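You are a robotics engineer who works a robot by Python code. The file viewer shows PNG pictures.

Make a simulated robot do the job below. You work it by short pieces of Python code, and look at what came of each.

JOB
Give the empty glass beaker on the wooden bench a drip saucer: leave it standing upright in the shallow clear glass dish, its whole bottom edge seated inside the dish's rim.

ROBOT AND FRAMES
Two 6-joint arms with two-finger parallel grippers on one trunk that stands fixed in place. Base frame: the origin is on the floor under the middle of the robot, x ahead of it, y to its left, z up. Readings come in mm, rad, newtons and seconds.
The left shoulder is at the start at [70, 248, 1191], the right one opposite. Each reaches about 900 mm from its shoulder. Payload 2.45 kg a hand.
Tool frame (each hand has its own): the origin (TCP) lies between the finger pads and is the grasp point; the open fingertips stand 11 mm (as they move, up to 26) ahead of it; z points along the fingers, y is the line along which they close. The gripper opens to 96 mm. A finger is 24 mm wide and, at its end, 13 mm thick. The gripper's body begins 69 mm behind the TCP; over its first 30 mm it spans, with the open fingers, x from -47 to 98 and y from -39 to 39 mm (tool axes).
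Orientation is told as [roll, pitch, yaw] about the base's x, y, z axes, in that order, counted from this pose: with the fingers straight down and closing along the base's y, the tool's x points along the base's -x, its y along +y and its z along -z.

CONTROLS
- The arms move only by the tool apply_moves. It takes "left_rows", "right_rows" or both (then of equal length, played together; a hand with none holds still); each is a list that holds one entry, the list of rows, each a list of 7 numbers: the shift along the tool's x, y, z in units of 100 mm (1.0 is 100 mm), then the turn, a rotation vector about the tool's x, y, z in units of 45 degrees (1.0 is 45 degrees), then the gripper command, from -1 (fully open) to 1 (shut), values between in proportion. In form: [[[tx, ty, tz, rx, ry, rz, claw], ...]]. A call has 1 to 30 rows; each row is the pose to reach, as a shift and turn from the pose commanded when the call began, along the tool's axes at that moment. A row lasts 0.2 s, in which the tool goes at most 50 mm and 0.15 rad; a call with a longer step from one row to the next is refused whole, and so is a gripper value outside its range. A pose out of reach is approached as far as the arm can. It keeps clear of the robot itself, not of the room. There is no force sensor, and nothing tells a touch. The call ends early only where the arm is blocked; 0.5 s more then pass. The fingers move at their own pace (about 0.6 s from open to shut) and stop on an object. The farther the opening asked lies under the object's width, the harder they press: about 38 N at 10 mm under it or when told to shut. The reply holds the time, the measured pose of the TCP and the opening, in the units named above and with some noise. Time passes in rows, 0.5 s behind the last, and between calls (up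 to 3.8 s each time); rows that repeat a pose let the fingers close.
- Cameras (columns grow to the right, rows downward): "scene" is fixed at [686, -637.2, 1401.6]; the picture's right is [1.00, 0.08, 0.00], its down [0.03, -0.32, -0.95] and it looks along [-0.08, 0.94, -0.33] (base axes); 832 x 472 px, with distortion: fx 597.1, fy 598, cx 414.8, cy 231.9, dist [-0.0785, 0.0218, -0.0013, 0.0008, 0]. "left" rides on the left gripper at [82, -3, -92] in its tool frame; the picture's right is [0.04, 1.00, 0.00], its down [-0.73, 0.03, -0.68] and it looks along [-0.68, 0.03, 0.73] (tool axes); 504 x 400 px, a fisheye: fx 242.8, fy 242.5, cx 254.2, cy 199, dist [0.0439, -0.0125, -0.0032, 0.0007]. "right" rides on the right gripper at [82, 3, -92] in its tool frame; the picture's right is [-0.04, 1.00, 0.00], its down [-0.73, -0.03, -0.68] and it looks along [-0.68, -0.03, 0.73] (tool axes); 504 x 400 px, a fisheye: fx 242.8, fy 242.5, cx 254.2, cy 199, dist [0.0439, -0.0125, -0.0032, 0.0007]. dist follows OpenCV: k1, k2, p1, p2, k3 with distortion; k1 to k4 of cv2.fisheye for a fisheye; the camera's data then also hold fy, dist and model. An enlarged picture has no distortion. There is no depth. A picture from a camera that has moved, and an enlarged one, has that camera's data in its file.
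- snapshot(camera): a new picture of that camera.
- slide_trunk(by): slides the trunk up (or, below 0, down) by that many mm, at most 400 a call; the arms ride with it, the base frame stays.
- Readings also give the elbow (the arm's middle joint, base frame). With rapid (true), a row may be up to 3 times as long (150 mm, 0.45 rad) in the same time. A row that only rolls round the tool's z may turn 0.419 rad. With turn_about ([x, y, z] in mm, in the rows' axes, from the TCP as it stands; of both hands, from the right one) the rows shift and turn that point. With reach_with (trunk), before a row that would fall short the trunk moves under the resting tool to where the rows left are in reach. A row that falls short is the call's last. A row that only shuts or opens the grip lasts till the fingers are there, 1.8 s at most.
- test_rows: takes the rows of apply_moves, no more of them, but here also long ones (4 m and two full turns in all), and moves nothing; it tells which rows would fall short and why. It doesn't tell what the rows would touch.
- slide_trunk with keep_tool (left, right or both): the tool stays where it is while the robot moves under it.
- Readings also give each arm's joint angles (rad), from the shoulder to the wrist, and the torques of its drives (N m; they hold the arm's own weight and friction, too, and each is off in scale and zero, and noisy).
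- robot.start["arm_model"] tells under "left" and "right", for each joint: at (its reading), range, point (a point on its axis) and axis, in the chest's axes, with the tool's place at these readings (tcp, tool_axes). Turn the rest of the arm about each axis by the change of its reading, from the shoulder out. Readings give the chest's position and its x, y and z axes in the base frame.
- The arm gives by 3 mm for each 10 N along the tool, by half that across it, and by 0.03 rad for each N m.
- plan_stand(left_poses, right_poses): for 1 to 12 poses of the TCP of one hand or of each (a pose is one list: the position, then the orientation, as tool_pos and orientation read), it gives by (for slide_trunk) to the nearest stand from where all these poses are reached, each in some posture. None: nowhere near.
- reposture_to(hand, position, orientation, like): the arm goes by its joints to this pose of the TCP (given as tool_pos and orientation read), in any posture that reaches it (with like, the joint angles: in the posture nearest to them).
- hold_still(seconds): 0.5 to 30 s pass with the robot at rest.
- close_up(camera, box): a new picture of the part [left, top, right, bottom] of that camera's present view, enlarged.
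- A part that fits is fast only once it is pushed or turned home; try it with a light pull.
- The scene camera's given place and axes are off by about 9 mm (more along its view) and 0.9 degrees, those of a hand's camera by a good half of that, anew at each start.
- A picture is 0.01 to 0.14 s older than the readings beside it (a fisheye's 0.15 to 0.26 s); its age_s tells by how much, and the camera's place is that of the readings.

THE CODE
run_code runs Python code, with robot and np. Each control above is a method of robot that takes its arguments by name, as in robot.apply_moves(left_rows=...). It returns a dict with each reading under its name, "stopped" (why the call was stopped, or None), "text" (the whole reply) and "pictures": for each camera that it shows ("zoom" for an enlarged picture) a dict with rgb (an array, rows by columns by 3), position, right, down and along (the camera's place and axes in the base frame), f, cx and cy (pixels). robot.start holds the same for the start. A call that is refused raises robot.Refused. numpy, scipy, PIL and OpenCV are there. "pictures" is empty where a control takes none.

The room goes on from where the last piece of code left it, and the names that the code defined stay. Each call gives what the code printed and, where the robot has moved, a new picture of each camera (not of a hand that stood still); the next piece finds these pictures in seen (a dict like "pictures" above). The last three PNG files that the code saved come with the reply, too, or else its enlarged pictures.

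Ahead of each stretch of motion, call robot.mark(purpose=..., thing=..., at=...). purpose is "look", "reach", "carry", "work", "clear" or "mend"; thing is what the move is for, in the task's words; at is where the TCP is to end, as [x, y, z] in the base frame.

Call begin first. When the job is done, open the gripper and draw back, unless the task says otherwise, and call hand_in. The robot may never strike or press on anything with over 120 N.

Request:
begin()

```text
The code runs in /workdir/runs/start0.
time: 0.0
left_tool_pos: [496.2, 419.8, 1264.4]
left_orientation: [0.001, 0.002, 0.001]
left_finger_gap: 95.9
left_joint angles: [2.901, 0.426, 0.0, 1.555, -0.426, -1.34, -0.007]
left_joint torques: [13.03, -8.5, -0.36, -6.8, -0.1, -0.02, -0.05]
left_elbow: [181.8, 403.4, 1515.0]
right_tool_pos: [562.3, -246.6, 1189.5]
right_orientation: [0.001, -0.001, 0.0]
right_finger_gap: 96.0
right_joint angles: [2.672, 0.0, 0.0, 1.573, 0.0, -1.096, 0.0]
right_joint torques: [16.37, -1.39, -1.44, -6.07, 0.06, 0.04, -0.15]
right_elbow: [268.7, -251.7, 1511.7]
trunk travel left (down, up): [-675.0, 165.0]
chest position: [4.6, 1.5, 1189.2]
chest axes: [[1.0, 0.0, -0.0034], [0.0, 1.0, -0.0008], [0.0034, 0.0008, 1.0]]
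at 0 s; pictures: scene, right, left
```

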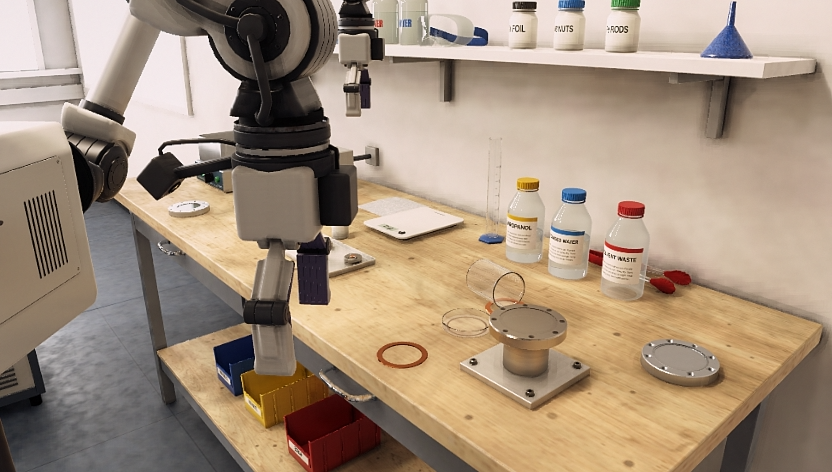

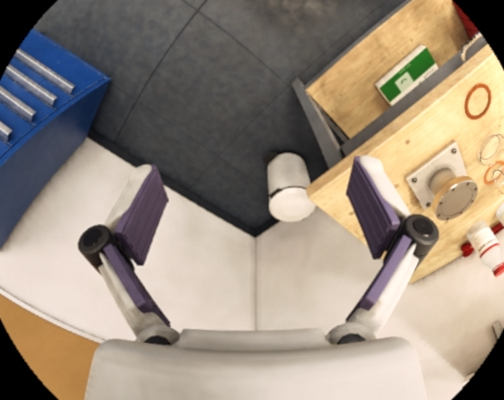

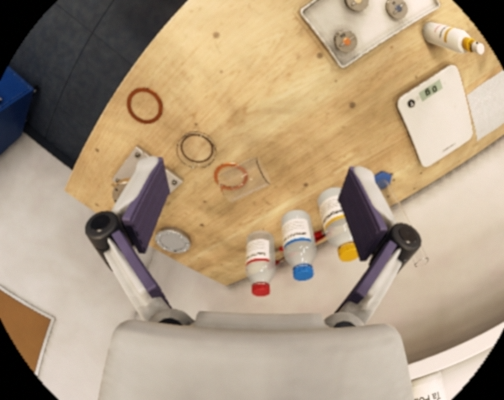

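```python
from PIL import Image
print(robot.start.keys())
print(robot.start['arm_model'])
for k,p in robot.start['pictures'].items():
    print(k,{a:b for a,b in p.items() if a!='rgb'})
z1=robot.close_up(camera='scene',box=[420,235,580,355])
z2=robot.close_up(camera='left',box=[165,115,285,215])
for z in (z1,z2):
    print({a:b for a,b in z['pictures']['zoom'].items() if a!='rgb'}, z['pictures']['zoom']['rgb'].shape)
```

```text
dict_keys(['stopped', 'text', 'time', 'left_tool_pos', 'left_orientation', 'left_finger_gap', 'left_joint angles', 'left_joint torques', 'left_elbow', 'right_tool_pos', 'right_orientation', 'right_finger_gap', 'right_joint angles', 'right_joint torques', 'right_elbow', 'trunk travel left (down, up)', 'chest position', 'chest axes', 'pictures', 'arm_model'])
{'left': {'at': [2.89986, 0.42656, 0.0, 1.55509, -0.42499, -1.34094, -0.00681], 'range': [[-1.15192, 2.96706], [-0.40143, 2.56563], [0.0, 0.0], [0.03491, 2.51327], [-2.86234, 2.86234], [-2.00713, 2.00713], [-3.00197, 3.00197]], 'point': [[66.0, 174.9, 0.6], [66.0, 247.2, 0.7], [90.2, 293.8, 100.5], [176.8, 402.4, 325.9], [280.1, 415.9, 331.4], [486.5, 417.3, 284.3], [486.8, 417.4, 229.3]], 'axis': [[0.0, -1.0, -0.0008], [-0.9717, -0.0002, 0.2361], [0.0, 0.0, 0.0], [-0.0977, 0.9107, -0.4013], [-0.975, -0.0067, 0.2222], [0.0066, -1.0, -0.0009], [-0.0059, -0.0009, 1.0]], 'slides': [False, False, False, False, False, False, False], 'tcp': [487.7, 417.5, 77.7], 'tool_axes': [[-1.0, 0.0002, -0.0059], [0.0002, 1.0, 0.0009], [0.0059, 0.0009, -1.0]]}, 'right': {'at': [2.67175, 0.0, 0.0, 1.57307, -0.00017, -1.09607, 0.0], 'range': [[-1.15192, 2.96706], [-0.40143, 2.56563], [0.0, 0.0], [0.03491, 2.51327], [-2.86234, 2.86234], [-2.00713, 2.00713], [-3.00197, 3.00197]], 'point': [[66.0, -176.9, 0.3], [66.0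, -249.2, 0.3], [116.7, -249.3, 101.0], [262.7, -249.5, 322.0], [365.5, -249.5, 304.6], [554.3, -249.4, 209.0], [554.6, -249.4, 154.0]], 'axis': [[0.0, -1.0, -0.0008], [0.8931, 0.0004, -0.4498], [0.0, 0.0, 0.0], [0.0, 1.0, 0.0009], [0.8921, 0.0004, -0.4518], [0.0, -1.0, -0.0008], [0.0059, 0.0008, -1.0]], 'slides': [False, False, False, False, False, False, False], 'tcp': [555.5, -249.3, 2.4], 'tool_axes': [[-1.0, 0.0, -0.0059], [0.0, 1.0, 0.0008], [0.0059, 0.0008, -1.0]]}}
scene {'position': array([ 686. , -637.2, 1401.6]), 'right': array([0.9967, 0.0813, 0.    ]), 'down': array([ 0.0264, -0.3241, -0.9457]), 'along': array([-0.0769,  0.9425, -0.3252]), 'f': 597.1, 'cx': 414.8, 'cy': 231.9, 'fy': 598.0, 'dist': array([-0.0785,  0.0218, -0.0013,  0.0008,  0.    ]), 'model': 'radial', 'age_s': 0.095}
right {'position': array([ 483.6, -244.2, 1279.1]), 'right': array([4.090e-02, 9.992e-01, 2.000e-04]), 'down': array([ 0.7349, -0.0302,  0.6775]), 'along': array([ 0.6769, -0.0275, -0.7355]), 'f': 242.8, 'cx': 254.2, 'cy': 199.0, 'fy': 242.5, 'dist': array([ 0.0439, -0.0125, -0.0032,  0.0007]), 'model': 'fisheye', 'age_s': 0.231}
left {'position': array([ 415.5,  417.2, 1355.9]), 'right': array([-0.0414,  0.9991, -0.001 ]), 'down': array([0.7339, 0.0311, 0.6786]), 'along': array([ 0.678 ,  0.0273, -0.7345]), 'f': 242.8, 'cx': 254.2, 'cy': 199.0, 'fy': 242.5, 'dist': array([ 0.0439, -0.0125, -0.0032,  0.0007]), 'model': 'fisheye', 'age_s': 0.214}
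{'position': array([ 686. , -637.2, 1401.6]), 'right': array([0.9967, 0.0813, 0.    ]), 'down': array([ 0.0264, -0.3241, -0.9457]), 'along': array([-0.0769,  0.9425, -0.3252]), 'f': 2336.4, 'cx': 79.6, 'cy': -12.2, 'age_s': 0.095} (474, 832, 3)
{'position': array([ 415.5,  417.2, 1355.9]), 'right': array([-0.0414,  0.9991, -0.001 ]), 'down': array([0.7339, 0.0311, 0.6786]), 'along': array([ 0.678 ,  0.0273, -0.7345]), 'f': 952.1, 'cx': 377.9, 'cy': 397.5, 'age_s': 0.214} (504, 504, 3)
at 0 s; pictures: 002_zoom.png, 003_zoom.png
```

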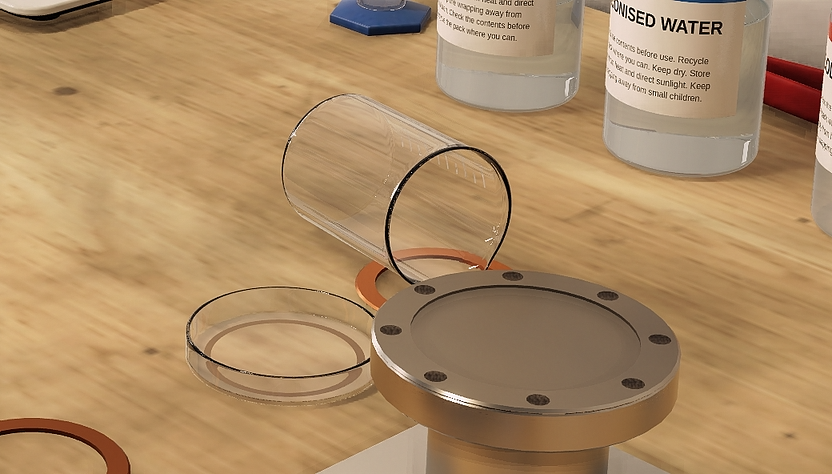

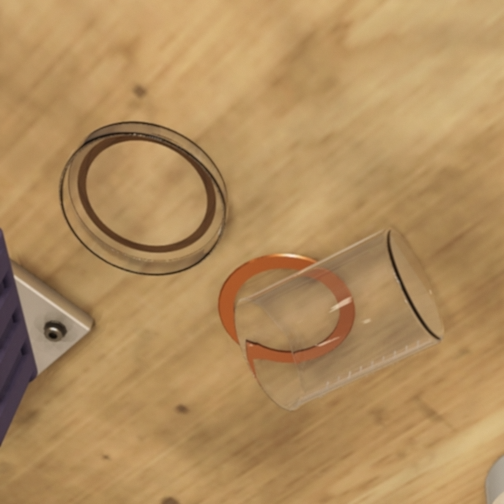

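```python
z1=robot.close_up(camera='scene',box=[432,295,512,345])
z2=robot.close_up(camera='scene',box=[455,250,545,320])
z3=robot.close_up(camera='left',box=[170,125,225,175])
for z in (z1,z2,z3):
    print({a:b for a,b in z['pictures']['zoom'].items() if a!='rgb'}, z['pictures']['zoom']['rgb'].shape)
```

```text
{'position': array([ 686. , -637.2, 1401.6]), 'right': array([0.9967, 0.0813, 0.    ]), 'down': array([ 0.0264, -0.3241, -0.9457]), 'along': array([-0.0769,  0.9425, -0.3252]), 'f': 5598.6, 'cx': -122.5, 'cy': -591.3, 'age_s': 0.095} (474, 832, 3)
{'position': array([ 686. , -637.2, 1401.6]), 'right': array([0.9967, 0.0813, 0.    ]), 'down': array([ 0.0264, -0.3241, -0.9457]), 'along': array([-0.0769,  0.9425, -0.3252]), 'f': 4019.4, 'cx': -160.0, 'cy': -122.1, 'age_s': 0.095} (474, 832, 3)
{'position': array([ 415.5,  417.2, 1355.9]), 'right': array([-0.0414,  0.9991, -0.001 ]), 'down': array([0.7339, 0.0311, 0.6786]), 'along': array([ 0.678 ,  0.0273, -0.7345]), 'f': 1880.2, 'cx': 713.7, 'cy': 651.6, 'age_s': 0.214} (504, 504, 3)
at 0 s; pictures: 004_zoom.png, 005_zoom.png, 006_zoom.png
```

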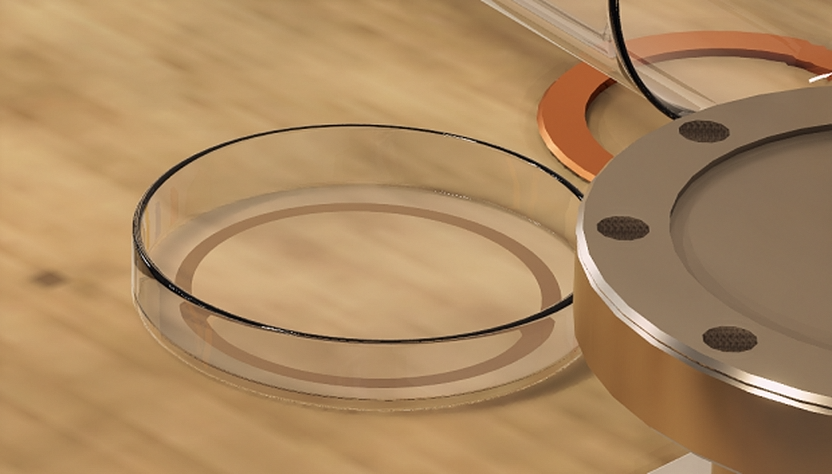

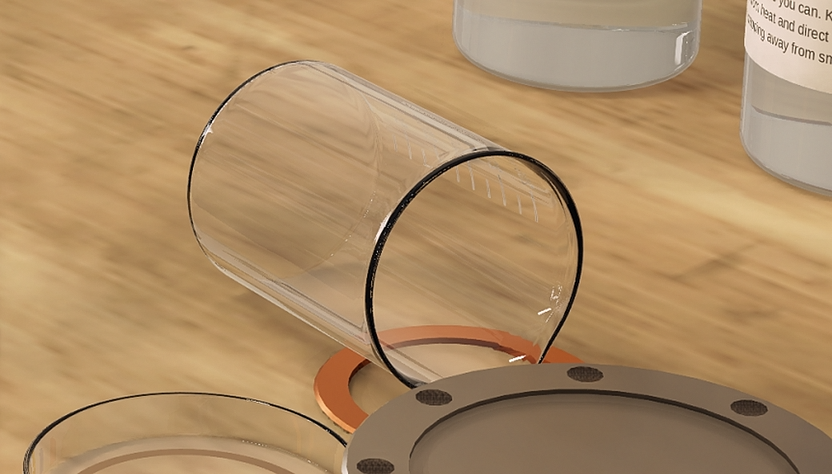

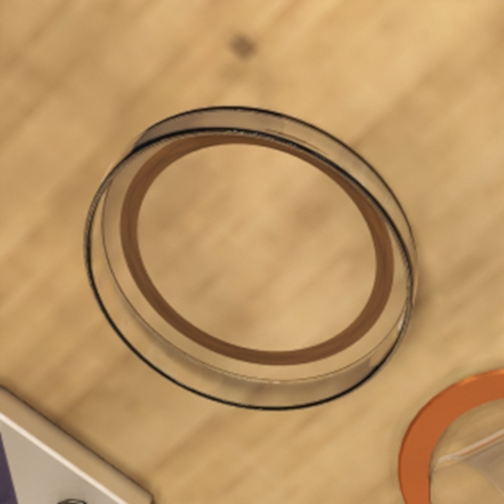

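```python
zb=robot.close_up(camera='left',box=[210,150,280,210])['pictures']['zoom']
zr=robot.close_up(camera='right',box=[455,120,504,215])['pictures']['zoom']
zs=z2['pictures']['zoom']; zsd=z1['pictures']['zoom']; zld=z3['pictures']['zoom']
for z in (zb,zr):
    print({a:b for a,b in z.items() if a!='rgb'}, z['rgb'].shape)
Image.fromarray(zb['rgb']).resize((1008,1008),Image.LANCZOS).save('a.png')
Image.fromarray(zr['rgb']).resize((1008,1008),Image.LANCZOS).save('b.png')
```

```text
{'position': array([ 415.5,  417.2, 1355.9]), 'right': array([-0.0414,  0.9991, -0.001 ]), 'down': array([0.7339, 0.0311, 0.6786]), 'along': array([ 0.678 ,  0.0273, -0.7345]), 'f': 1716.8, 'cx': 318.8, 'cy': 389.9, 'age_s': 0.214} (504, 504, 3)
{'position': array([ 483.6, -244.2, 1279.1]), 'right': array([4.090e-02, 9.992e-01, 2.000e-04]), 'down': array([ 0.7349, -0.0302,  0.6775]), 'along': array([ 0.6769, -0.0275, -0.7355]), 'f': 808.2, 'cx': -840.8, 'cy': 423.0, 'age_s': 0.231} (504, 504, 3)
at 0 s; pictures: a.png, b.png
```

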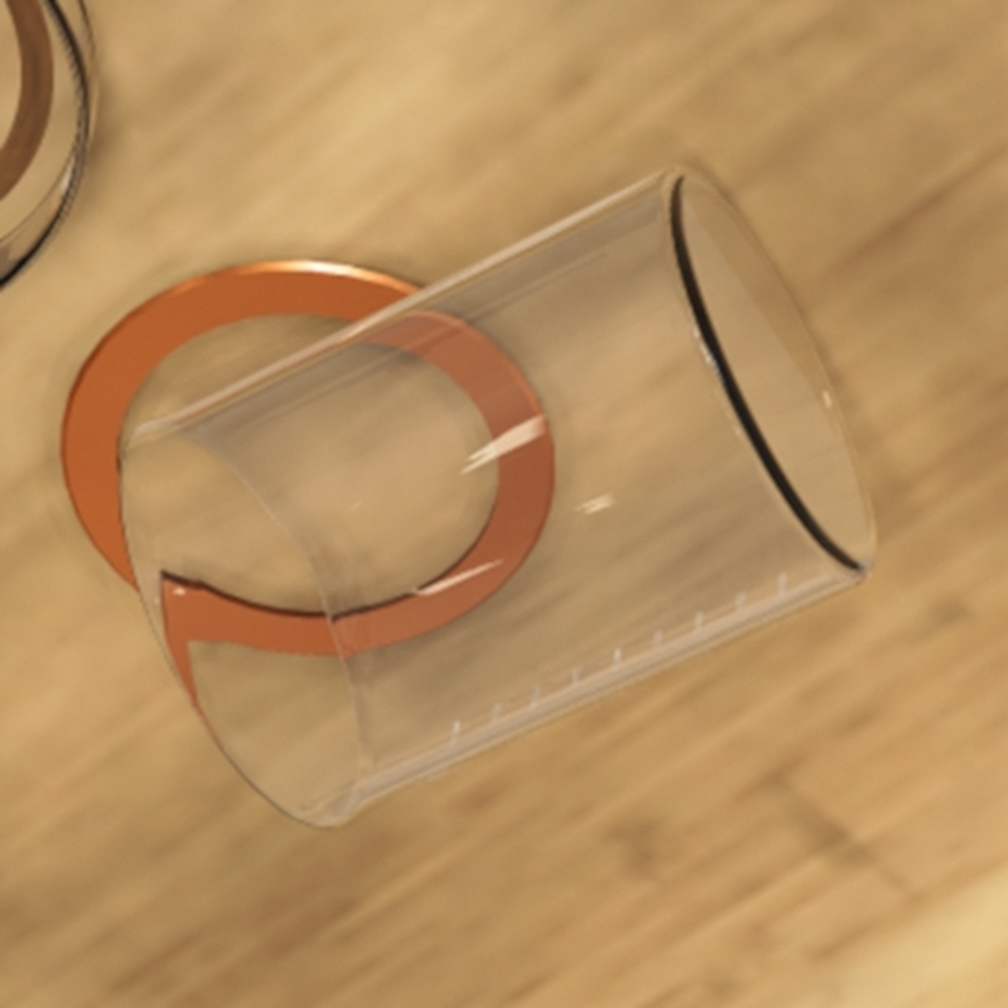

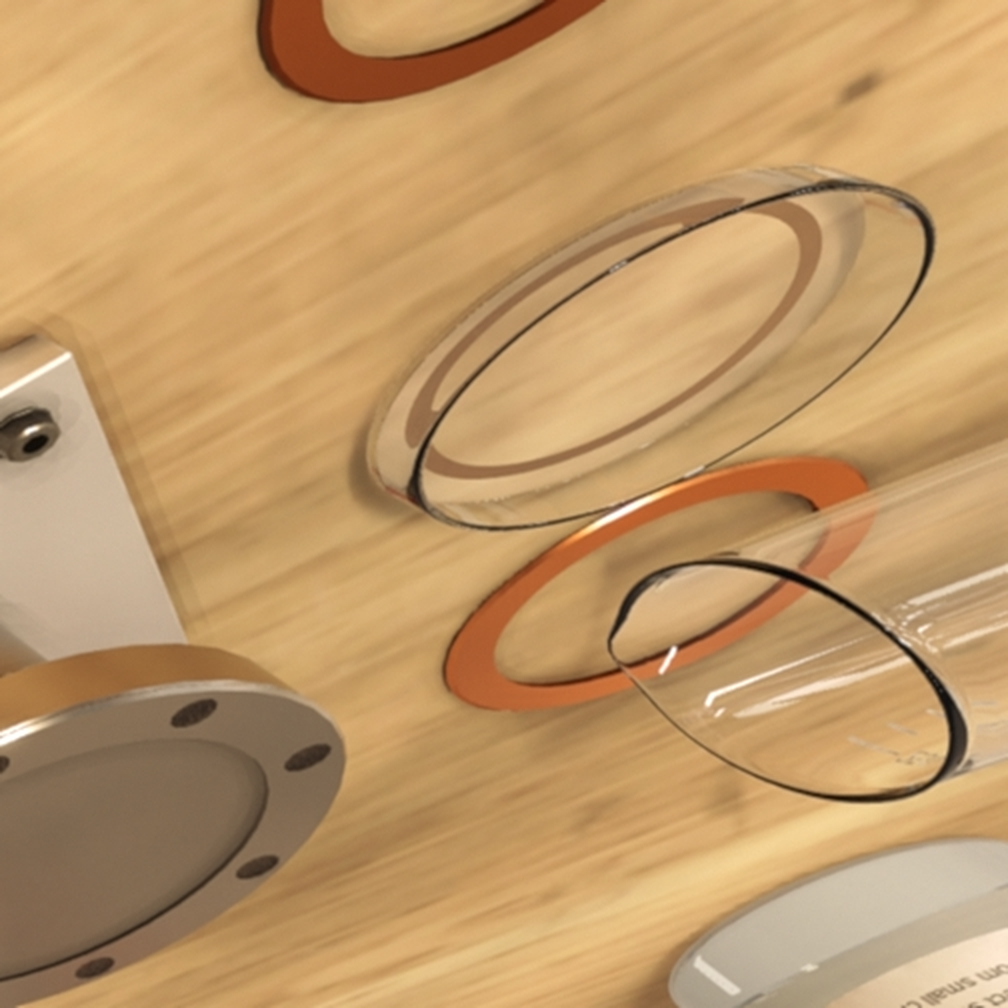

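```python
import cv2
from scipy.optimize import least_squares
from scipy.spatial.transform import Rotation as Rot
def Rm(c): return np.array([c['right'],c['down'],c['along']])
def ray(c,uv):
    uv=np.array(uv,float).reshape(-1,2)
    K=np.array([[c['f'],0,c['cx']],[0,c.get('fy',c['f']),c['cy']],[0,0,1]])
    if c.get('model')=='fisheye':
        n=cv2.fisheye.undistortPoints(uv.reshape(-1,1,2),K,np.array(c['dist'],float)).reshape(-1,2)
    elif c.get('model')=='radial':
        n=cv2.undistortPoints(uv.reshape(-1,1,2),K,np.array(c['dist'],float)).reshape(-1,2)
    else:
        n=(uv-[c['cx'],c['cy']])/c['f']
    d=np.c_[n,np.ones(len(n))]@Rm(c)
    return d/np.linalg.norm(d,axis=1,keepdims=True)
def proj(c,P):
    P=np.array(P,float).reshape(-1,3)
    q=(P-c['position'])@Rm(c).T
    K=np.array([[c['f'],0,c['cx']],[0,c.get('fy',c['f']),c['cy']],[0,0,1]])
    if c.get('model')=='fisheye':
        r=np.hypot(q[:,0],q[:,1]); th=np.arctan2(r,q[:,2]); k=c['dist']
        td=th*(1+k[0]*th**2+k[1]*th**4+k[2]*th**6+k[3]*th**8)
        return np.c_[K[0,0]*td*q[:,0]/r+K[0,2],K[1,1]*td*q[:,1]/r+K[1,2]]
    if c.get('model')=='radial':
        return cv2.projectPoints(q,np.zeros(3),np.zeros(3),K,np.array(c['dist'],float))[0].reshape(-1,2)
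    return q[:,:2]/q[:,2:]*c['f']+[c['cx'],c['cy']]
def tri(obs):
    A=np.zeros((3,3));b=np.zeros(3);L=[]
    for c,uv in obs:
        d=ray(c,uv)[0];M=np.eye(3)-np.outer(d,d);A+=M;b+=M@c['position'];L.append((M,c['position']))
    p=np.linalg.solve(A,b)
    return p,[round(float(np.linalg.norm(M@(p-o))),1) for M,o in L]
def onz(c,uv,z):
    d=ray(c,uv);return c['position']+d*((z-c['position'][2])/d[:,2:])
print('knot',tri([(zsd,(47,278)),(zld,(243,46)),(zr,(429,44))]))
print('knot l-r',tri([(zld,(243,46)),(zr,(429,44))]))
print('knot s-l',tri([(zsd,(47,278)),(zld,(243,46))]))
zl0=None
S=robot.start['pictures']
print('nut',tri([(S['scene'],(474,361)),(zr,(17,219)),(S['left'],(174,181))]))
print('ring',tri([(S['scene'],(402,354.5)),(S['right'],(478,101.5)),(S['left'],(144.5,105.5))]))
print('red cap',tri([(S['scene'],(631,205)),(S['left'],(261,290))]))
print('blue cap',tri([(S['scene'],(574,191)),(S['left'],(303,273))]))
print('yellow cap',tri([(S['scene'],(528,181)),(S['left'],(349,254))]))
```

```text
knot (array([632.16696419, 308.85796371, 902.81036738]), [8.8, 2.9, 7.5])
knot l-r (array([626.10953399, 307.57659448, 906.84666636]), [2.2, 2.2])
knot s-l (array([636.53639934, 306.78538306, 901.08969208]), [4.9, 4.9])
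nut (array([736.00429694, 228.20053491, 890.60163301]), [24.3, 22.5, 45.0])
ring (array([587.80343008, 202.33001831, 901.69668365]), [8.9, 6.0, 3.7])
red cap (array([1000.93434435,  459.7263163 , 1080.1268252 ]), [8.1, 8.1])
blue cap (array([ 909.63683834,  552.10864931, 1080.62112686]), [7.9, 7.9])
yellow cap (array([ 826.42490533,  637.29018866, 1081.28199514]), [4.6, 4.6])
at 0 s; pictures: none, as the robot has not moved
```

```python
def circ(c,n,r,N=720):
    n=np.array(n,float);n/=np.linalg.norm(n)
    a=np.cross(n,[0,0,1.]) if abs(n[2])<.9 else np.cross(n,[1.,0,0]);a/=np.linalg.norm(a);b=np.cross(n,a)
    t=np.linspace(0,2*np.pi,N)
    return np.array(c)+r*(np.outer(np.cos(t),a)+np.outer(np.sin(t),b))
def cdist(cam,P,pts):
    u=proj(cam,P);pts=np.array(pts,float)
    A=u[:-1];B=u[1:];AB=B-A
    t=np.clip(((pts[:,None]-A)*AB).sum(2)/((AB**2).sum(1)+1e-12),0,1)
    D=pts[:,None]-(A+t[...,None]*AB)
    dn=np.linalg.norm(D,axis=2);i=dn.argmin(1);k=np.arange(len(pts))
    s=np.sign(AB[i,0]*D[k,i,1]-AB[i,1]*D[k,i,0])
    return dn[k,i]*s/cam['f']*np.linalg.norm(P.mean(0)-cam['position'])
dish_s=[(134,235),(250,137),(350,125),(450,134),(540,166),(200,305),(280,331),(380,341),(480,333),(560,308)]
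dish_l=[(86,255),(100,190),(135,150),(220,130),(300,142),(370,195),(410,290),(400,345),(340,395),(270,409),(190,392),(110,325)]
dish_r=np.array([(413,490),(450,415),(530,330),(620,265),(740,207),(860,186),(933,240),(880,340),(790,420),(690,478),(600,514),(500,528)])/2
for name,cam,pts in (('s',zsd,dish_s),('l',zld,dish_l),('r',zr,dish_r)):
  for z in (915,920):
    f=least_squares(lambda x:cdist(cam,circ([x[0],x[1],z],[0,0,1],x[2]),pts),[690,290,40]);print(name,z,f.x.round(1),np.abs(f.fun).max().round(2))
f=least_squares(lambda x:np.r_[cdist(zld,circ(x[:3],[0,0,1],x[3]),dish_l),cdist(zr,circ(x[:3],[0,0,1],x[3]),dish_r)],[690,290,918,40]);print(f.x,np.abs(f.fun).max())
mouth_s=[(368,295),(385,225),(430,175),(500,151),(555,180),(580,245),(390,368)]
base_s=[(188,195),(210,125),(255,78),(205,250)]
mouth_l=np.array([(122,480),(135,580),(190,700),(250,785),(320,825),(250,485),(320,570),(360,700)])/2
base_l=np.array([(668,220),(700,345),(745,440),(800,525),(875,530),(830,395),(760,255),(710,190)])/2
mouth_r=np.array([(680,567),(760,566),(850,605),(920,665),(960,740),(930,790),(860,799),(760,768),(680,720)])/2
def bk(x):
    m=x[:3];az,el,L,r=x[3:7]
    a=np.array([np.cos(el)*np.cos(az),np.cos(el)*np.sin(az),np.sin(el)])
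    return m,m+a*L,a,r
def res(x,w):
    m,b,a,r=bk(x)
    return np.r_[w[0]*cdist(zs,circ(m,a,r),mouth_s),w[0]*cdist(zs,circ(b,a,r),base_s),w[1]*cdist(zb,circ(m,a,r),mouth_l),w[1]*cdist(zb,circ(b,a,r),base_l),w[2]*cdist(zr,circ(m,a,r),mouth_r)]
for w in ((1,1,1),(0,1,1),(1,1,0)):
    f=least_squares(res,[780,330,938,2.0,0,95,35],args=(w,));print(w,f.x.round(2),np.degrees(f.x[3:5]).round(1),np.abs(f.fun).max().round(2),bk(f.x)[1])
```

```text
s 915 [701.1 309.2  44. ] 0.42
s 920 [701.  299.5  43.6] 0.42
l 915 [690.3 302.8  43.5] 0.72
l 920 [687.2 304.1  43. ] 0.71
r 915 [686.9 313.6  44.4] 2.4
r 920 [684.1 305.9  43.8] 2.37
[684.38057109 304.6475154  921.04124528  43.45905367] 3.3906036651412577
(1, 1, 1) [ 7.6134e+02  3.7570e+02  9.4723e+02  2.0700e+00 -6.0000e-02  8.4560e+01
  3.3110e+01] [118.5  -3.6] 16.63 [721.08947892 449.87401188 941.9655905 ]
(0, 1, 1) [6.76870e+02 1.08930e+02 1.20816e+03 2.59000e+00 3.10000e-01 1.23370e+02
 3.64270e+02] [148.3  17.7] 12.41 [ 576.93129168  170.73629047 1245.74596406]
(1, 1, 0) [ 7.7679e+02  3.7372e+02  9.4087e+02  2.1200e+00 -7.0000e-02  9.3030e+01
  3.5990e+01] [121.5  -4.2] 4.85 [728.36018983 452.85359836 934.05767758]
at 0 s; pictures: none, as the robot has not moved
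```

```python
AM=robot.start['arm_model']['left']
chest=np.array(robot.start['chest position']);CA=np.array(robot.start['chest axes']).T
q0=np.array(AM['at']);rng=np.array(AM['range'])
def fk(q,chest=chest,allp=False):
    R=np.eye(3);t=np.zeros(3);pts=[]
    for i in range(7):
        p=np.array(AM['point'][i]);pts.append(chest+CA@(R@p+t))
        a=np.array(AM['axis'][i])
        if np.linalg.norm(a)<.5: continue
        Ri=Rot.from_rotvec(a/np.linalg.norm(a)*(q[i]-q0[i])).as_matrix()
        t=R@(p-Ri@p)+t;R=R@Ri
    P=chest+CA@(R@np.array(AM['tcp'])+t);T=CA@R@np.array(AM['tool_axes']).T
    return (P,T,np.array(pts)) if allp else (P,T)
idx=[0,1,3,4,5,6]
def ik(P,T,qi,chest=chest):
    def r(x):
        q=np.zeros(7);q[idx]=x;p,t=fk(q,chest)
        return np.r_[p-P,200*Rot.from_matrix(t@T.T).as_rotvec()]
    x0=np.clip(np.array(qi)[idx],rng[idx,0]+1e-3,rng[idx,1]-1e-3)
    f=least_squares(r,x0,bounds=(rng[idx,0],rng[idx,1]));q=np.zeros(7);q[idx]=f.x
    return q,np.linalg.norm(f.fun)
R0=np.diag([-1.,1,-1])
def o2R(o): return Rot.from_euler('xyz',o).as_matrix()@R0
def R2o(R): return Rot.from_matrix(R@R0.T).as_euler('xyz')
print(fk(q0)[0])
for e in (0.035,.2,.3,.4,.5,.6,.8):
    q=q0.copy();q[3]=e;pts=fk(q,allp=True)[2];print(e,np.linalg.norm(pts[5]-pts[1]).round(1))
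Z=np.array([0,0,1.])
def graspR(m,al,be):
    m=m/np.linalg.norm(m);n=np.cross(Z,m);n/=np.linalg.norm(n);up=np.cross(m,n)
    u=np.cos(be)*up-np.sin(be)*n
    z=-(np.sin(al)*m+np.cos(al)*u);x=np.cos(al)*m-np.sin(al)*u
    return np.c_[x,np.cross(z,x),z]
m=np.array([.515,-.857,.05])
for al in (0,10,15,20,25,30):
  for be in (0,10,15,20):
    T=graspR(m,np.radians(al),np.radians(be));P=np.array([745,416,941.])
    qi=q0.copy();qi[6]=2.;q,e=ik(P,T,qi);qi[6]=-2;q2,e2=ik(P,T,qi)
    if e2<e-.01:q,e=q2,e2
    print(al,be,q.round(2),round(e,1))
print('flange',onz(S['scene'],(528,322),975),tri([(S['scene'],(528,322)),(S['right'],(457,200))]))
print('tray',onz(S['left'],[(300,12),(342,67),(440,5)],910).round())
print('scale',onz(S['left'],[(397,97),(424,167),(474,137),(456,64)],915).round())
print('edge',onz(S['left'],[(66,188),(100,98),(170,18)],903).round())
```

```text
[ 492.56418  419.06216 1264.90782]
0.035 688.0
0.2 689.8
0.3 688.6
0.4 685.7
0.5 681.2
0.6 674.9
0.8 657.4
0 0 [ 1.59  0.26  0.    0.18  0.04 -1.39  1.85] 2.3
0 10 [ 1.87  0.26  0.    0.78 -0.1  -0.89  1.92] 0.0
0 15 [ 1.92  0.26  0.    0.93 -0.17 -0.73  1.98] 0.0
0 20 [ 1.97  0.25  0.    1.05 -0.28 -0.58  2.08] 0.0
10 0 [ 1.59  0.21  0.    0.18 -0.12 -1.42  1.92] 9.9
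10 10 [ 1.8   0.2   0.    0.65 -0.26 -1.04  2.05] 0.0
10 15 [ 1.87  0.19  0.    0.82 -0.35 -0.87  2.15] 0.0
10 20 [ 1.92  0.19  0.    0.95 -0.46 -0.73  2.28] 0.0
15 0 [ 1.59  0.18  0.    0.18 -0.2  -1.43  1.95] 14.2
15 10 [ 1.75  0.17  0.    0.55 -0.32 -1.13  2.1 ] 0.0
15 15 [ 1.83  0.17  0.    0.74 -0.41 -0.96  2.21] 0.0
15 20 [ 1.88  0.16  0.    0.88 -0.52 -0.82  2.34] 0.0
20 0 [ 1.58  0.16  0.    0.18 -0.28 -1.45  1.98] 18.8
20 10 [ 1.67  0.14  0.    0.39 -0.38 -1.26  2.12] 0.0
20 15 [ 1.78  0.14  0.    0.65 -0.47 -1.06  2.24] 0.0
20 20 [ 1.84  0.13  0.    0.8  -0.57 -0.93  2.38] 0.0
25 0 [ 1.57  0.14  0.    0.18 -0.36 -1.47  2.01] 23.6
25 10 [ 1.57  0.12  0.    0.18 -0.43 -1.4   2.11] 3.1
25 15 [ 1.71  0.11  0.    0.52 -0.51 -1.18  2.26] 0.0
25 20 [ 1.79  0.11  0.    0.7  -0.61 -1.04  2.4 ] 0.0
30 0 [ 1.57  0.12  0.    0.18 -0.43 -1.49  2.03] 28.6
30 10 [ 1.56  0.1   0.    0.18 -0.5  -1.42  2.14] 9.2
30 15 [ 1.55  0.09  0.    0.18 -0.54 -1.39  2.2 ] 0.0
30 20 [ 1.72  0.08  0.    0.57 -0.65 -1.16  2.4 ] 0.0
flange [[792.45505419 190.53702156 975.        ]] (array([792.96822467, 198.22542555, 968.87933569]), [2.0, 2.0])
tray [[405. 492. 910.]
 [493. 580. 910.]
 [319. 760. 910.]]
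scale [[531. 709. 915.]
 [693. 862. 915.]
 [581. 991. 915.]
 [425. 834. 915.]]
edge [[ 813. -125.  903.]
 [ 558.   98.  903.]
 [ 417.  272.  903.]]
at 0 s; pictures: none, as the robot has not moved
```

```python
def sm(t): return t*t*(3-2*t)
def trap(t,a=.25):
    v=1/(1-a)
    return v*t*t/(2*a) if t<a else (1-v*(1-t)**2/(2*a) if t>1-a else v*(t-a/2))
def slerp(T0,T1,s): return T0@Rot.from_rotvec(Rot.from_matrix(T0.T@T1).as_rotvec()*s).as_matrix()
def torows(Pc,Tc,poses,claw):
    rows=[]
    for i,(P,T) in enumerate(poses):
        c=claw[i] if hasattr(claw,'__len__') else claw
        rows.append([*(Tc.T@(P-Pc)/100),*(Rot.from_matrix(Tc.T@T).as_rotvec()/(np.pi/4)),c])
    return [[[float(v) for v in r] for r in rows]]
def steps(Pc,Tc,poses):
    L=[(Pc,Tc)]+list(poses)
    return max(np.linalg.norm(a[0]-b[0]) for a,b in zip(L,L[1:])),max(Rot.from_matrix(a[1].T@b[1]).magnitude() for a,b in zip(L,L[1:]))
def iks(poses,q,show=3,chest=chest):
    for i,(P,T) in enumerate(poses):
        q,e=ik(P,T,q,chest)
        if i%show==0 or i==len(poses)-1 or e>1:
            pts=fk(q,chest,True)[2];print(i,P.round(),q.round(2),round(e,1),'elbow',pts[3].round(),'wrist',pts[5].round())
    return q
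Pc=np.array(robot.start['left_tool_pos'],float);Tc=o2R(robot.start['left_orientation'])
al,be=np.radians(18),np.radians(14)
m=np.array([.515,-.857,.04]);m/=np.linalg.norm(m)
Tg=graspR(m,al,be);Cg=np.array([748,412,939.]);Pg=Cg-5*Tg[:,2]
Ppre=Pg-115*Tg[:,2]
N=20
path=[]
for i in range(1,N+1):
    s=trap(i/N)
    ctrl=Ppre-110*Tg[:,2]+np.array([-50,20,0])
    path.append(((1-s)**2*Pc+2*s*(1-s)*ctrl+s*s*Ppre,slerp(Tc,Tg,s)))
print(steps(Pc,Tc,path))
q=iks(path,q0);qg=iks([(Pg,Tg)],q)
def uprightR(phi,al):
    h=np.array([np.cos(phi),np.sin(phi),0]);z=np.cos(al)*h-np.sin(al)*Z;x=np.sin(al)*h+np.cos(al)*Z
    return np.c_[x,np.cross(z,x),z]
for phi in (-65,-45,-25):
    Tf=uprightR(np.radians(phi),al);P1=Pg+[-10,-5,70];P2=np.array([688,304,1010.])
    print(phi,np.degrees(Rot.from_matrix(Tg.T@Tf).magnitude()))
    iks([(P1+(P2-P1)*s,slerp(Tg,Tf,s)) for s in np.linspace(0,1,10)]+[(np.array([688,304,960.]),Tf)],qg)
print(robot.test_rows(left_rows=torows(Pc,Tc,path+[(Pg,Tg)],-1))['text'])
```

```text
(np.float64(26.929086924067374), 0.14484173697367717)
0 [ 499.  419. 1263.] [ 2.88  0.42  0.    1.54 -0.42 -1.34  0.  ] 0.0 elbow [ 189.  402. 1513.] wrist [ 499.  418. 1470.]
3 [ 535.  406. 1241.] [ 2.79  0.37  0.    1.5  -0.38 -1.24  0.21] 0.0 elbow [ 220.  383. 1508.] wrist [ 527.  402. 1447.]
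6 [ 597.  386. 1199.] [ 2.63  0.27  0.    1.42 -0.34 -1.09  0.63] 0.0 elbow [ 276.  349. 1489.] wrist [ 576.  370. 1404.]
9 [ 652.  373. 1156.] [ 2.46  0.19  0.    1.3  -0.34 -1.01  1.1 ] 0.0 elbow [ 328.  319. 1456.] wrist [ 624.  340. 1358.]
12 [ 695.  366. 1113.] [ 2.29  0.13  0.    1.13 -0.37 -1.02  1.58] 0.0 elbow [ 372.  296. 1411.] wrist [ 669.  316. 1312.]
15 [ 728.  367. 1073.] [ 2.11  0.09  0.    0.91 -0.41 -1.11  2.01] 0.0 elbow [ 408.  282. 1353.] wrist [ 709.  301. 1268.]
18 [ 740.  370. 1053.] [ 2.    0.08  0.    0.76 -0.42 -1.18  2.22] 0.0 elbow [ 424.  278. 1317.] wrist [ 728.  297. 1246.]
19 [ 741.  370. 1051.] [ 1.99  0.08  0.    0.75 -0.42 -1.19  2.23] 0.0 elbow [ 425.  278. 1314.] wrist [ 729.  297. 1244.]
0 [748. 410. 944.] [ 1.78  0.14  0.    0.62 -0.43 -1.08  2.21] 0.0 elbow [ 441.  300. 1235.] wrist [ 736.  338. 1137.]
-65 89.5069091611528
0 [ 738.  405. 1014.] [ 1.95  0.14  0.    0.77 -0.45 -1.11  2.22] 0.0 elbow [ 428.  299. 1297.] wrist [ 726.  333. 1207.]
3 [ 721.  371. 1012.] [ 2.12  0.28  0.    1.1   0.06 -0.79  1.82] 0.0 elbow [ 395.  352. 1352.] wrist [ 670.  398. 1211.]
6 [ 705.  338. 1011.] [ 2.13  0.42  0.    1.25  0.74 -0.82  1.17] 0.0 elbow [ 378.  403. 1344.] wrist [ 628.  456. 1163.]
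9 [ 688.  304. 1010.] [ 1.98  0.48  0.    1.25  1.23 -1.2   0.75] 0.0 elbow [ 389.  423. 1292.] wrist [ 605.  482. 1074.]
10 [688. 304. 960.] [ 1.85  0.46  0.    1.18  1.29 -1.23  0.69] 0.0 elbow [ 402.  417. 1253.] wrist [ 605.  482. 1024.]
-45 87.7090169372476
0 [ 738.  405. 1014.] [ 1.95  0.14  0.    0.77 -0.45 -1.11  2.22] 0.0 elbow [ 428.  299. 1297.] wrist [ 726.  333. 1207.]
3 [ 721.  371. 1012.] [ 2.16  0.27  0.    1.2  -0.01 -0.65  1.97] 0.0 elbow [ 389.  348. 1365.] wrist [ 657.  386. 1208.]
6 [ 705.  338. 1011.] [ 2.21  0.42  0.    1.46  0.96 -0.51  1.07] 0.0 elbow [ 364.  403. 1370.] wrist [ 594.  429. 1160.]
9 [ 688.  304. 1010.] [ 2.1   0.5   0.    1.58  1.64 -0.92  0.46] 0.0 elbow [ 370.  430. 1330.] wrist [ 549.  443. 1074.]
10 [688. 304. 960.] [ 1.97  0.48  0.    1.52  1.7  -0.98  0.4 ] 0.0 elbow [ 390.  422. 1292.] wrist [ 549.  443. 1024.]
-25 89.50581802621726
0 [ 738.  405. 1014.] [ 1.95  0.14  0.    0.77 -0.45 -1.11  2.22] 0.0 elbow [ 428.  299. 1297.] wrist [ 726.  333. 1207.]
3 [ 721.  371. 1012.] [ 2.19  0.25  0.    1.28 -0.12 -0.53  2.18] 0.0 elbow [ 385.  342. 1375.] wrist [ 646.  371. 1205.]
6 [ 705.  338. 1011.] [ 2.26  0.38  0.    1.62  1.57 -0.28  0.64] 0.0 elbow [ 359.  389. 1388.] wrist [ 569.  394. 1157.]
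9 [ 688.  304. 1010.] [ 2.16  0.43  0.    1.81  2.27 -0.88  0.08] 0.0 elbow [ 371.  406. 1354.] wrist [ 510.  387. 1074.]
10 [688. 304. 960.] [ 2.03  0.41  0.    1.75  2.29 -0.97  0.07] 0.0 elbow [ 394.  397. 1314.] wrist [ 510.  387. 1024.]
every row is in reach
at 0 s; pictures: scene
```

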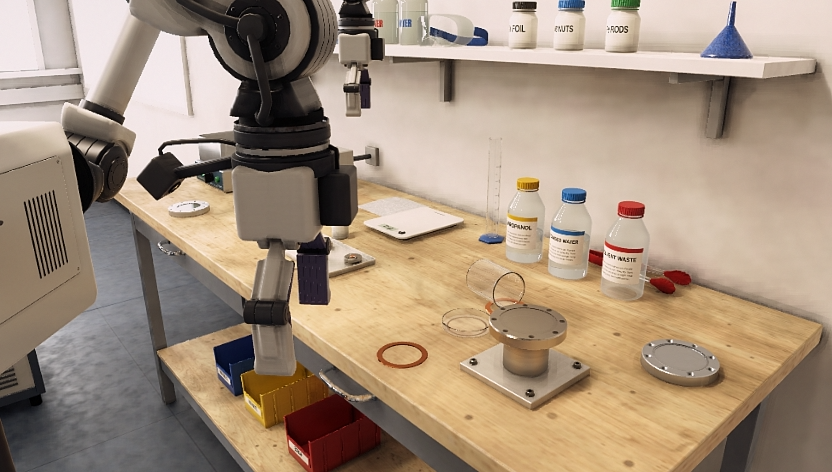

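```python
w=onz(S['scene'],[(822,324),(700,284),(400,192)],903);print(w.round(),w[:,0]+w[:,1])
for z in (1300,1320,1340,1360):
    p=onz(S['scene'],[(815,60),(763,63),(600,54),(400,45)],z);print(z,p.round().tolist(),(p[:,0]+p[:,1]).round())
```

```text
[[1346.  354.  903.]
 [1185.  524.  903.]
 [ 489. 1193.  903.]] [1700.10056955 1708.80899246 1682.45661014]
1300 [[2090.0, 1893.0, 1300.0], [1715.0, 1537.0, 1300.0], [1259.0, 2039.0, 1300.0], [282.0, 3183.0, 1300.0]] [3983. 3252. 3298. 3465.]
1320 [[1813.0, 1395.0, 1320.0], [1512.0, 1109.0, 1320.0], [1146.0, 1512.0, 1320.0], [362.0, 2431.0, 1320.0]] [3209. 2621. 2659. 2793.]
1340 [[1537.0, 897.0, 1340.0], [1310.0, 681.0, 1340.0], [1033.0, 985.0, 1340.0], [441.0, 1679.0, 1340.0]] [2434. 1991. 2019. 2120.]
1360 [[1261.0, 399.0, 1360.0], [1107.0, 253.0, 1360.0], [921.0, 459.0, 1360.0], [521.0, 927.0, 1360.0]] [1660. 1360. 1379. 1448.]
at 0 s; pictures: none, as the robot has not moved
```

```python
robot.mark(purpose='reach',thing='empty glass beaker',at=[float(v) for v in Ppre.round()])
def go(poses,claw):
    global Pc,Tc
    r=robot.apply_moves(left_rows=torows(Pc,Tc,poses,claw))
    Pc,Tc=poses[-1]
    Pm=np.array(r['left_tool_pos']);Tm=o2R(r['left_orientation'])
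    print(r['text']);print('err',(Pm-Pc).round(1),np.degrees(Rot.from_matrix(Tm@Tc.T).as_rotvec()).round(2))
    return r
r1=go(path,-1)
```

```text
time: 4.5
left_tool_pos: [743.4, 369.3, 1051.2]
left_orientation: [-0.25, -0.263, 2.19]
left_finger_gap: 95.9
left_joint angles: [2.005, 0.079, 0.0, 0.764, -0.415, -1.18, 2.234]
left_joint torques: [26.2, -1.32, -0.26, -7.5, -0.56, 0.06, 0.02]
left_elbow: [425.1, 278.2, 1320.2]
right_tool_pos: [565.2, -247.8, 1188.7]
right_orientation: [-0.001, 0.001, 0.0]
right_finger_gap: 96.0
right_joint angles: [2.677, 0.0, 0.0, 1.58, -0.002, -1.094, 0.0]
right_joint torques: [15.52, -1.27, -0.41, -6.22, 0.11, -0.08, -0.1]
right_elbow: [265.5, -248.7, 1510.8]
left joints allow a turn about the tool's z of: [5.236, -0.698]
trunk travel left (down, up): [-675.0, 165.0]
chest position: [4.2, -0.4, 1190.5]
chest axes: [[1.0, 0.0, -0.0046], [0.0, 1.0, -0.0002], [0.0046, 0.0002, 1.0]]
err [ 2.3 -0.5  0.1] [-0.18  0.09  0.08]
at 4 s; pictures: scene, left
```

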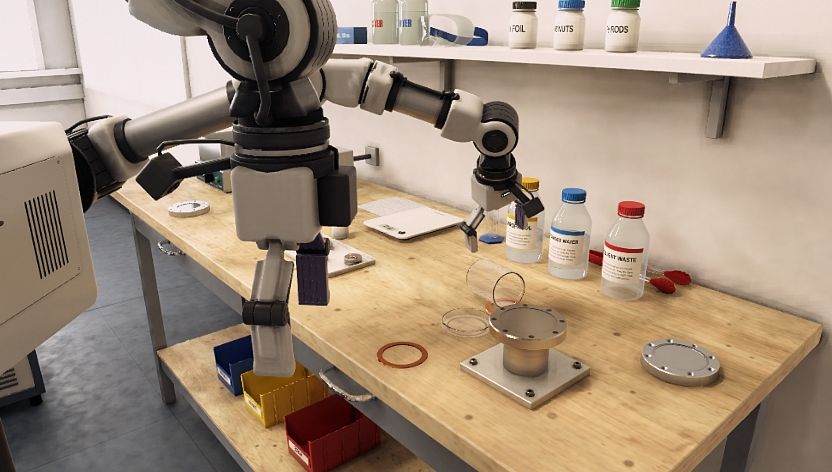

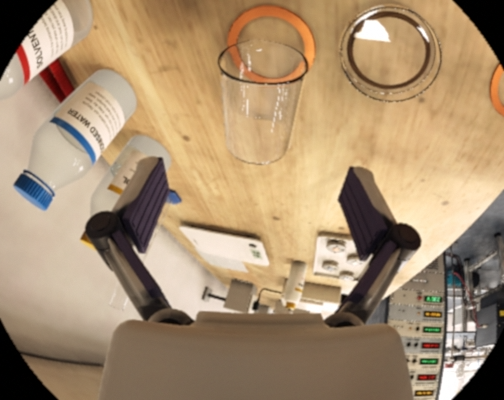

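```python
L1=seen['left'];S1=seen['scene']
yb=robot.close_up(camera='left',box=[185,0,345,175])['pictures']['zoom']
yd=robot.close_up(camera='left',box=[330,0,450,110])['pictures']['zoom']
ys=robot.close_up(camera='scene',box=[430,170,570,320])['pictures']['zoom']
for z in (L1,yb,yd,ys):
    print({a:b for a,b in z.items() if a!='rgb'}, z['rgb'].shape)
Image.fromarray(yb['rgb']).resize((1008,1008),Image.LANCZOS).save('a.png')
Image.fromarray(yd['rgb']).resize((1008,1008),Image.LANCZOS).save('b.png')
Image.fromarray(ys['rgb']).resize((1664,948),Image.LANCZOS).save('c.png')
```

```text
{'position': array([ 787.1,  275.3, 1116.7]), 'right': array([-0.8033, -0.5412, -0.2488]), 'down': array([-0.4729,  0.3255,  0.8188]), 'along': array([-0.3621,  0.7754, -0.5174]), 'f': 242.8, 'cx': 254.2, 'cy': 199.0, 'fy': 242.5, 'dist': array([ 0.0439, -0.0125, -0.0032,  0.0007]), 'model': 'fisheye', 'age_s': 0.197} (400, 504, 3)
{'position': array([ 787.1,  275.3, 1116.7]), 'right': array([-0.8033, -0.5412, -0.2488]), 'down': array([-0.4729,  0.3255,  0.8188]), 'along': array([-0.3621,  0.7754, -0.5174]), 'f': 503.8, 'cx': 219.3, 'cy': 553.9, 'age_s': 0.197} (504, 504, 3)
{'position': array([ 787.1,  275.3, 1116.7]), 'right': array([-0.8033, -0.5412, -0.2488]), 'down': array([-0.4729,  0.3255,  0.8188]), 'along': array([-0.3621,  0.7754, -0.5174]), 'f': 458.7, 'cx': -154.0, 'cy': 676.8, 'age_s': 0.197} (504, 504, 3)
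{'position': array([ 686. , -637.2, 1401.6]), 'right': array([0.9967, 0.0813, 0.    ]), 'down': array([ 0.0264, -0.3241, -0.9457]), 'along': array([-0.0769,  0.9425, -0.3252]), 'f': 1875.8, 'cx': 146.6, 'cy': 195.0, 'age_s': 0.078} (474, 832, 3)
at 4 s; pictures: a.png, b.png, c.png
```

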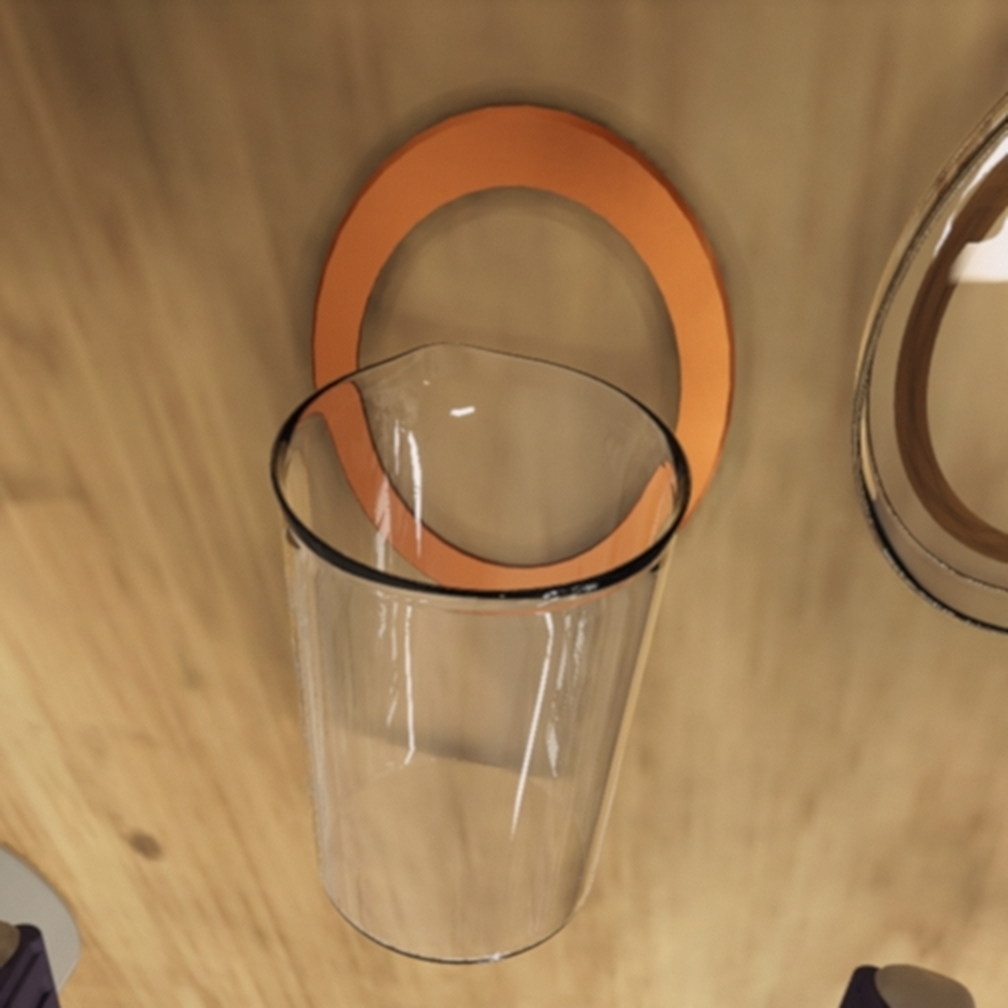

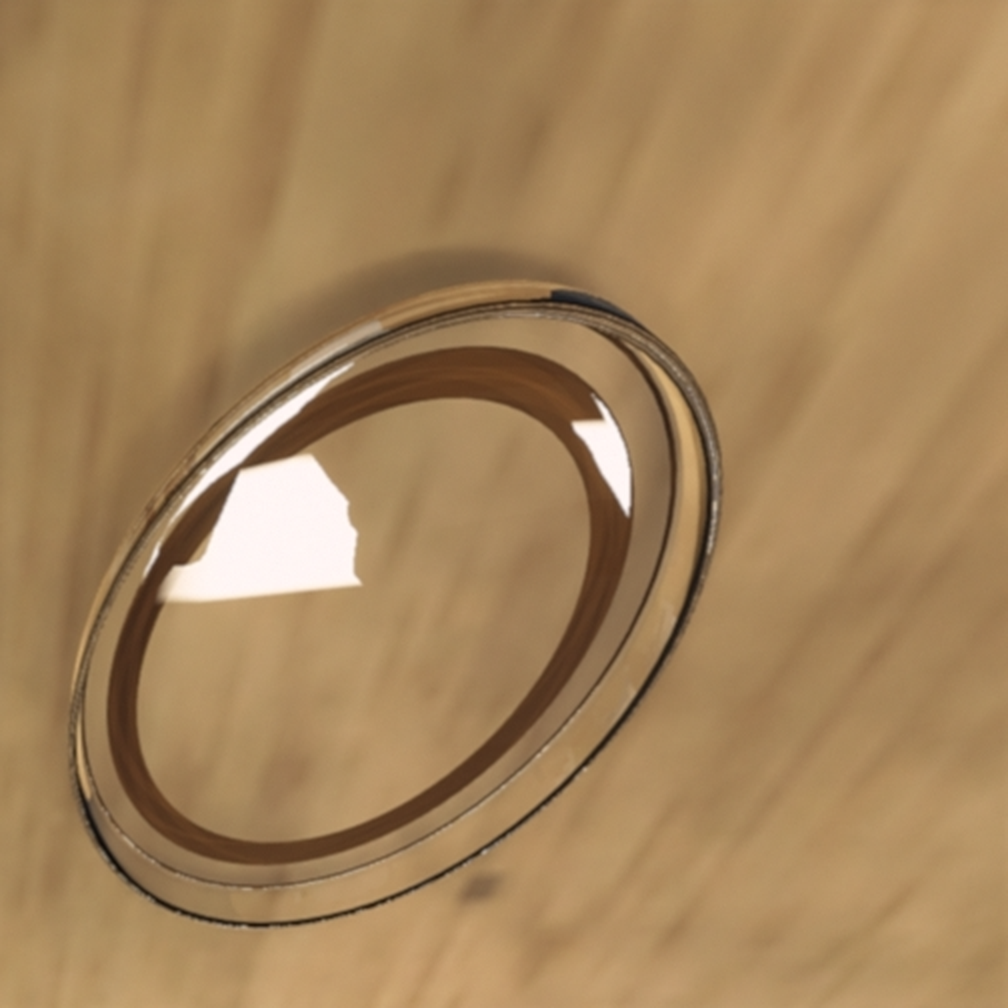

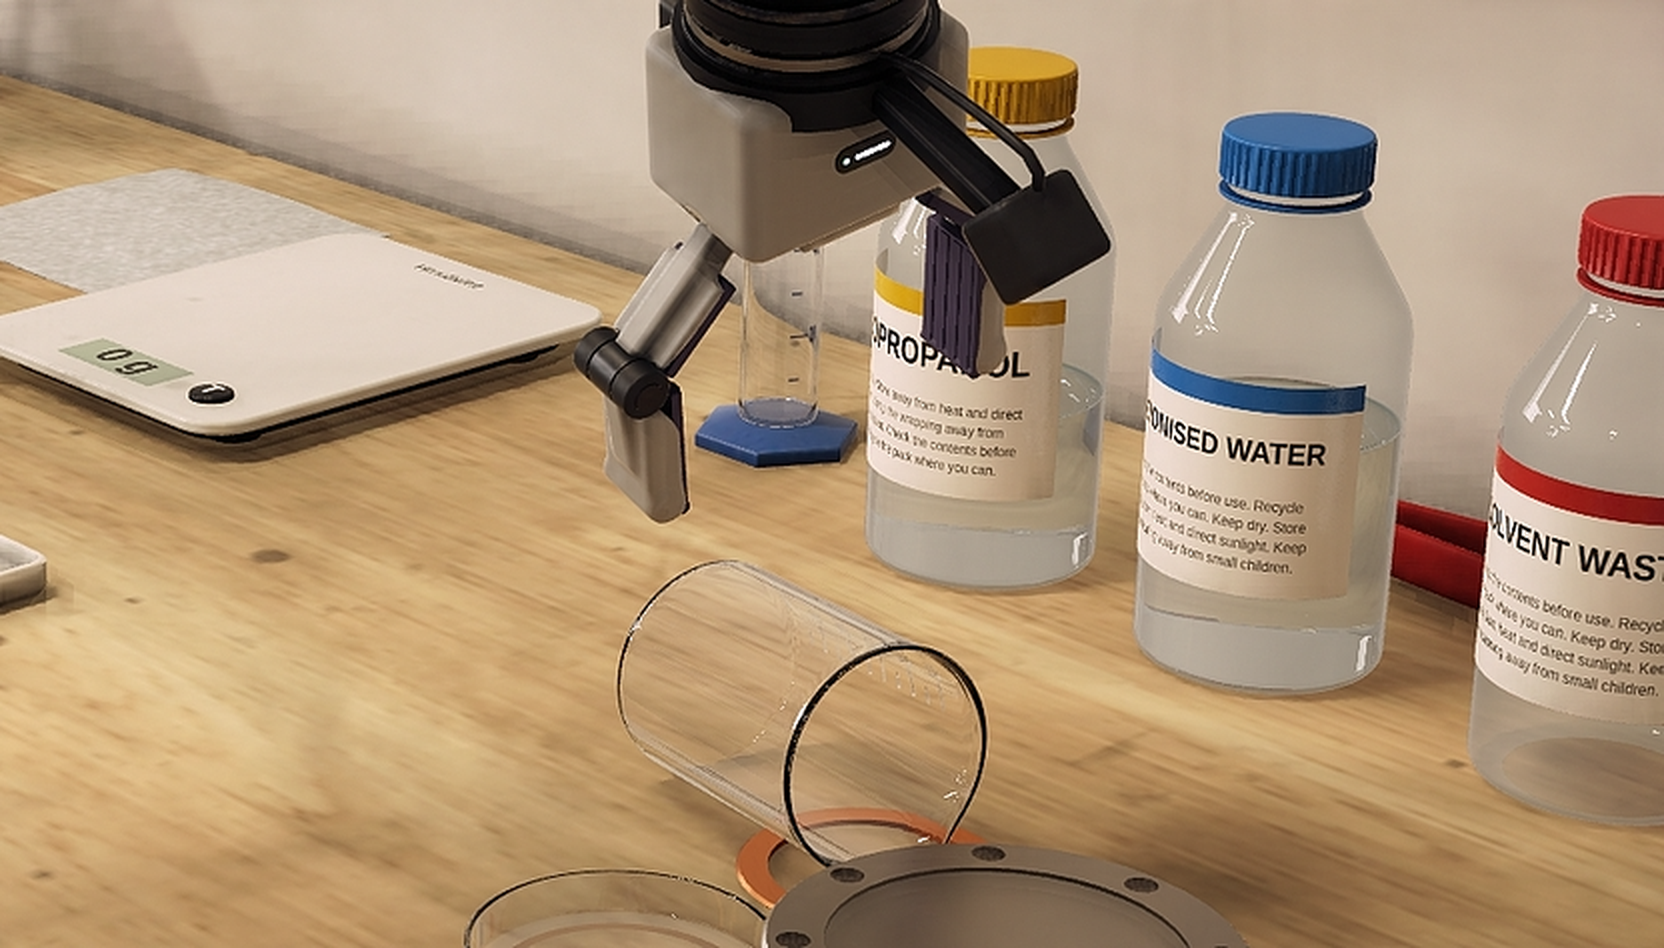

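```python
fl=robot.close_up(camera='left',box=[80,145,190,265])['pictures']['zoom']
fr=robot.close_up(camera='left',box=[320,150,430,270])['pictures']['zoom']
P1m=np.array(r1['left_tool_pos']);T1m=o2R(r1['left_orientation'])
from PIL import ImageDraw
ims=[]
for c,s in ((fl,-1),(fr,1)):
    im=Image.fromarray(c['rgb']).resize((1008,1008),Image.LANCZOS);d=ImageDraw.Draw(im)
    for p in ([12,48*s,11],[-12,48*s,11],[12,48*s,-25],[-12,48*s,-25],[12,61*s,11]):
        u=proj(c,P1m+T1m@np.array(p))[0]*2+.5;d.ellipse([u[0]-4,u[1]-4,u[0]+4,u[1]+4],outline='lime');print(p,u.round())
    ims.append(im)
ims[0].save('a.png');ims[1].save('b.png')
```

```text
[12, -48, 11] [813. 176.]
[-12, -48, 11] [877. 422.]
[12, -48, -25] [633. 529.]
[-12, -48, -25] [739. 782.]
[12, -61, 11] [631. 170.]
[12, 48, 11] [195. 180.]
[-12, 48, 11] [108. 413.]
[12, 48, -25] [371. 530.]
[-12, 48, -25] [239. 768.]
[12, 61, 11] [365. 186.]
at 4 s; pictures: a.png, b.png
```

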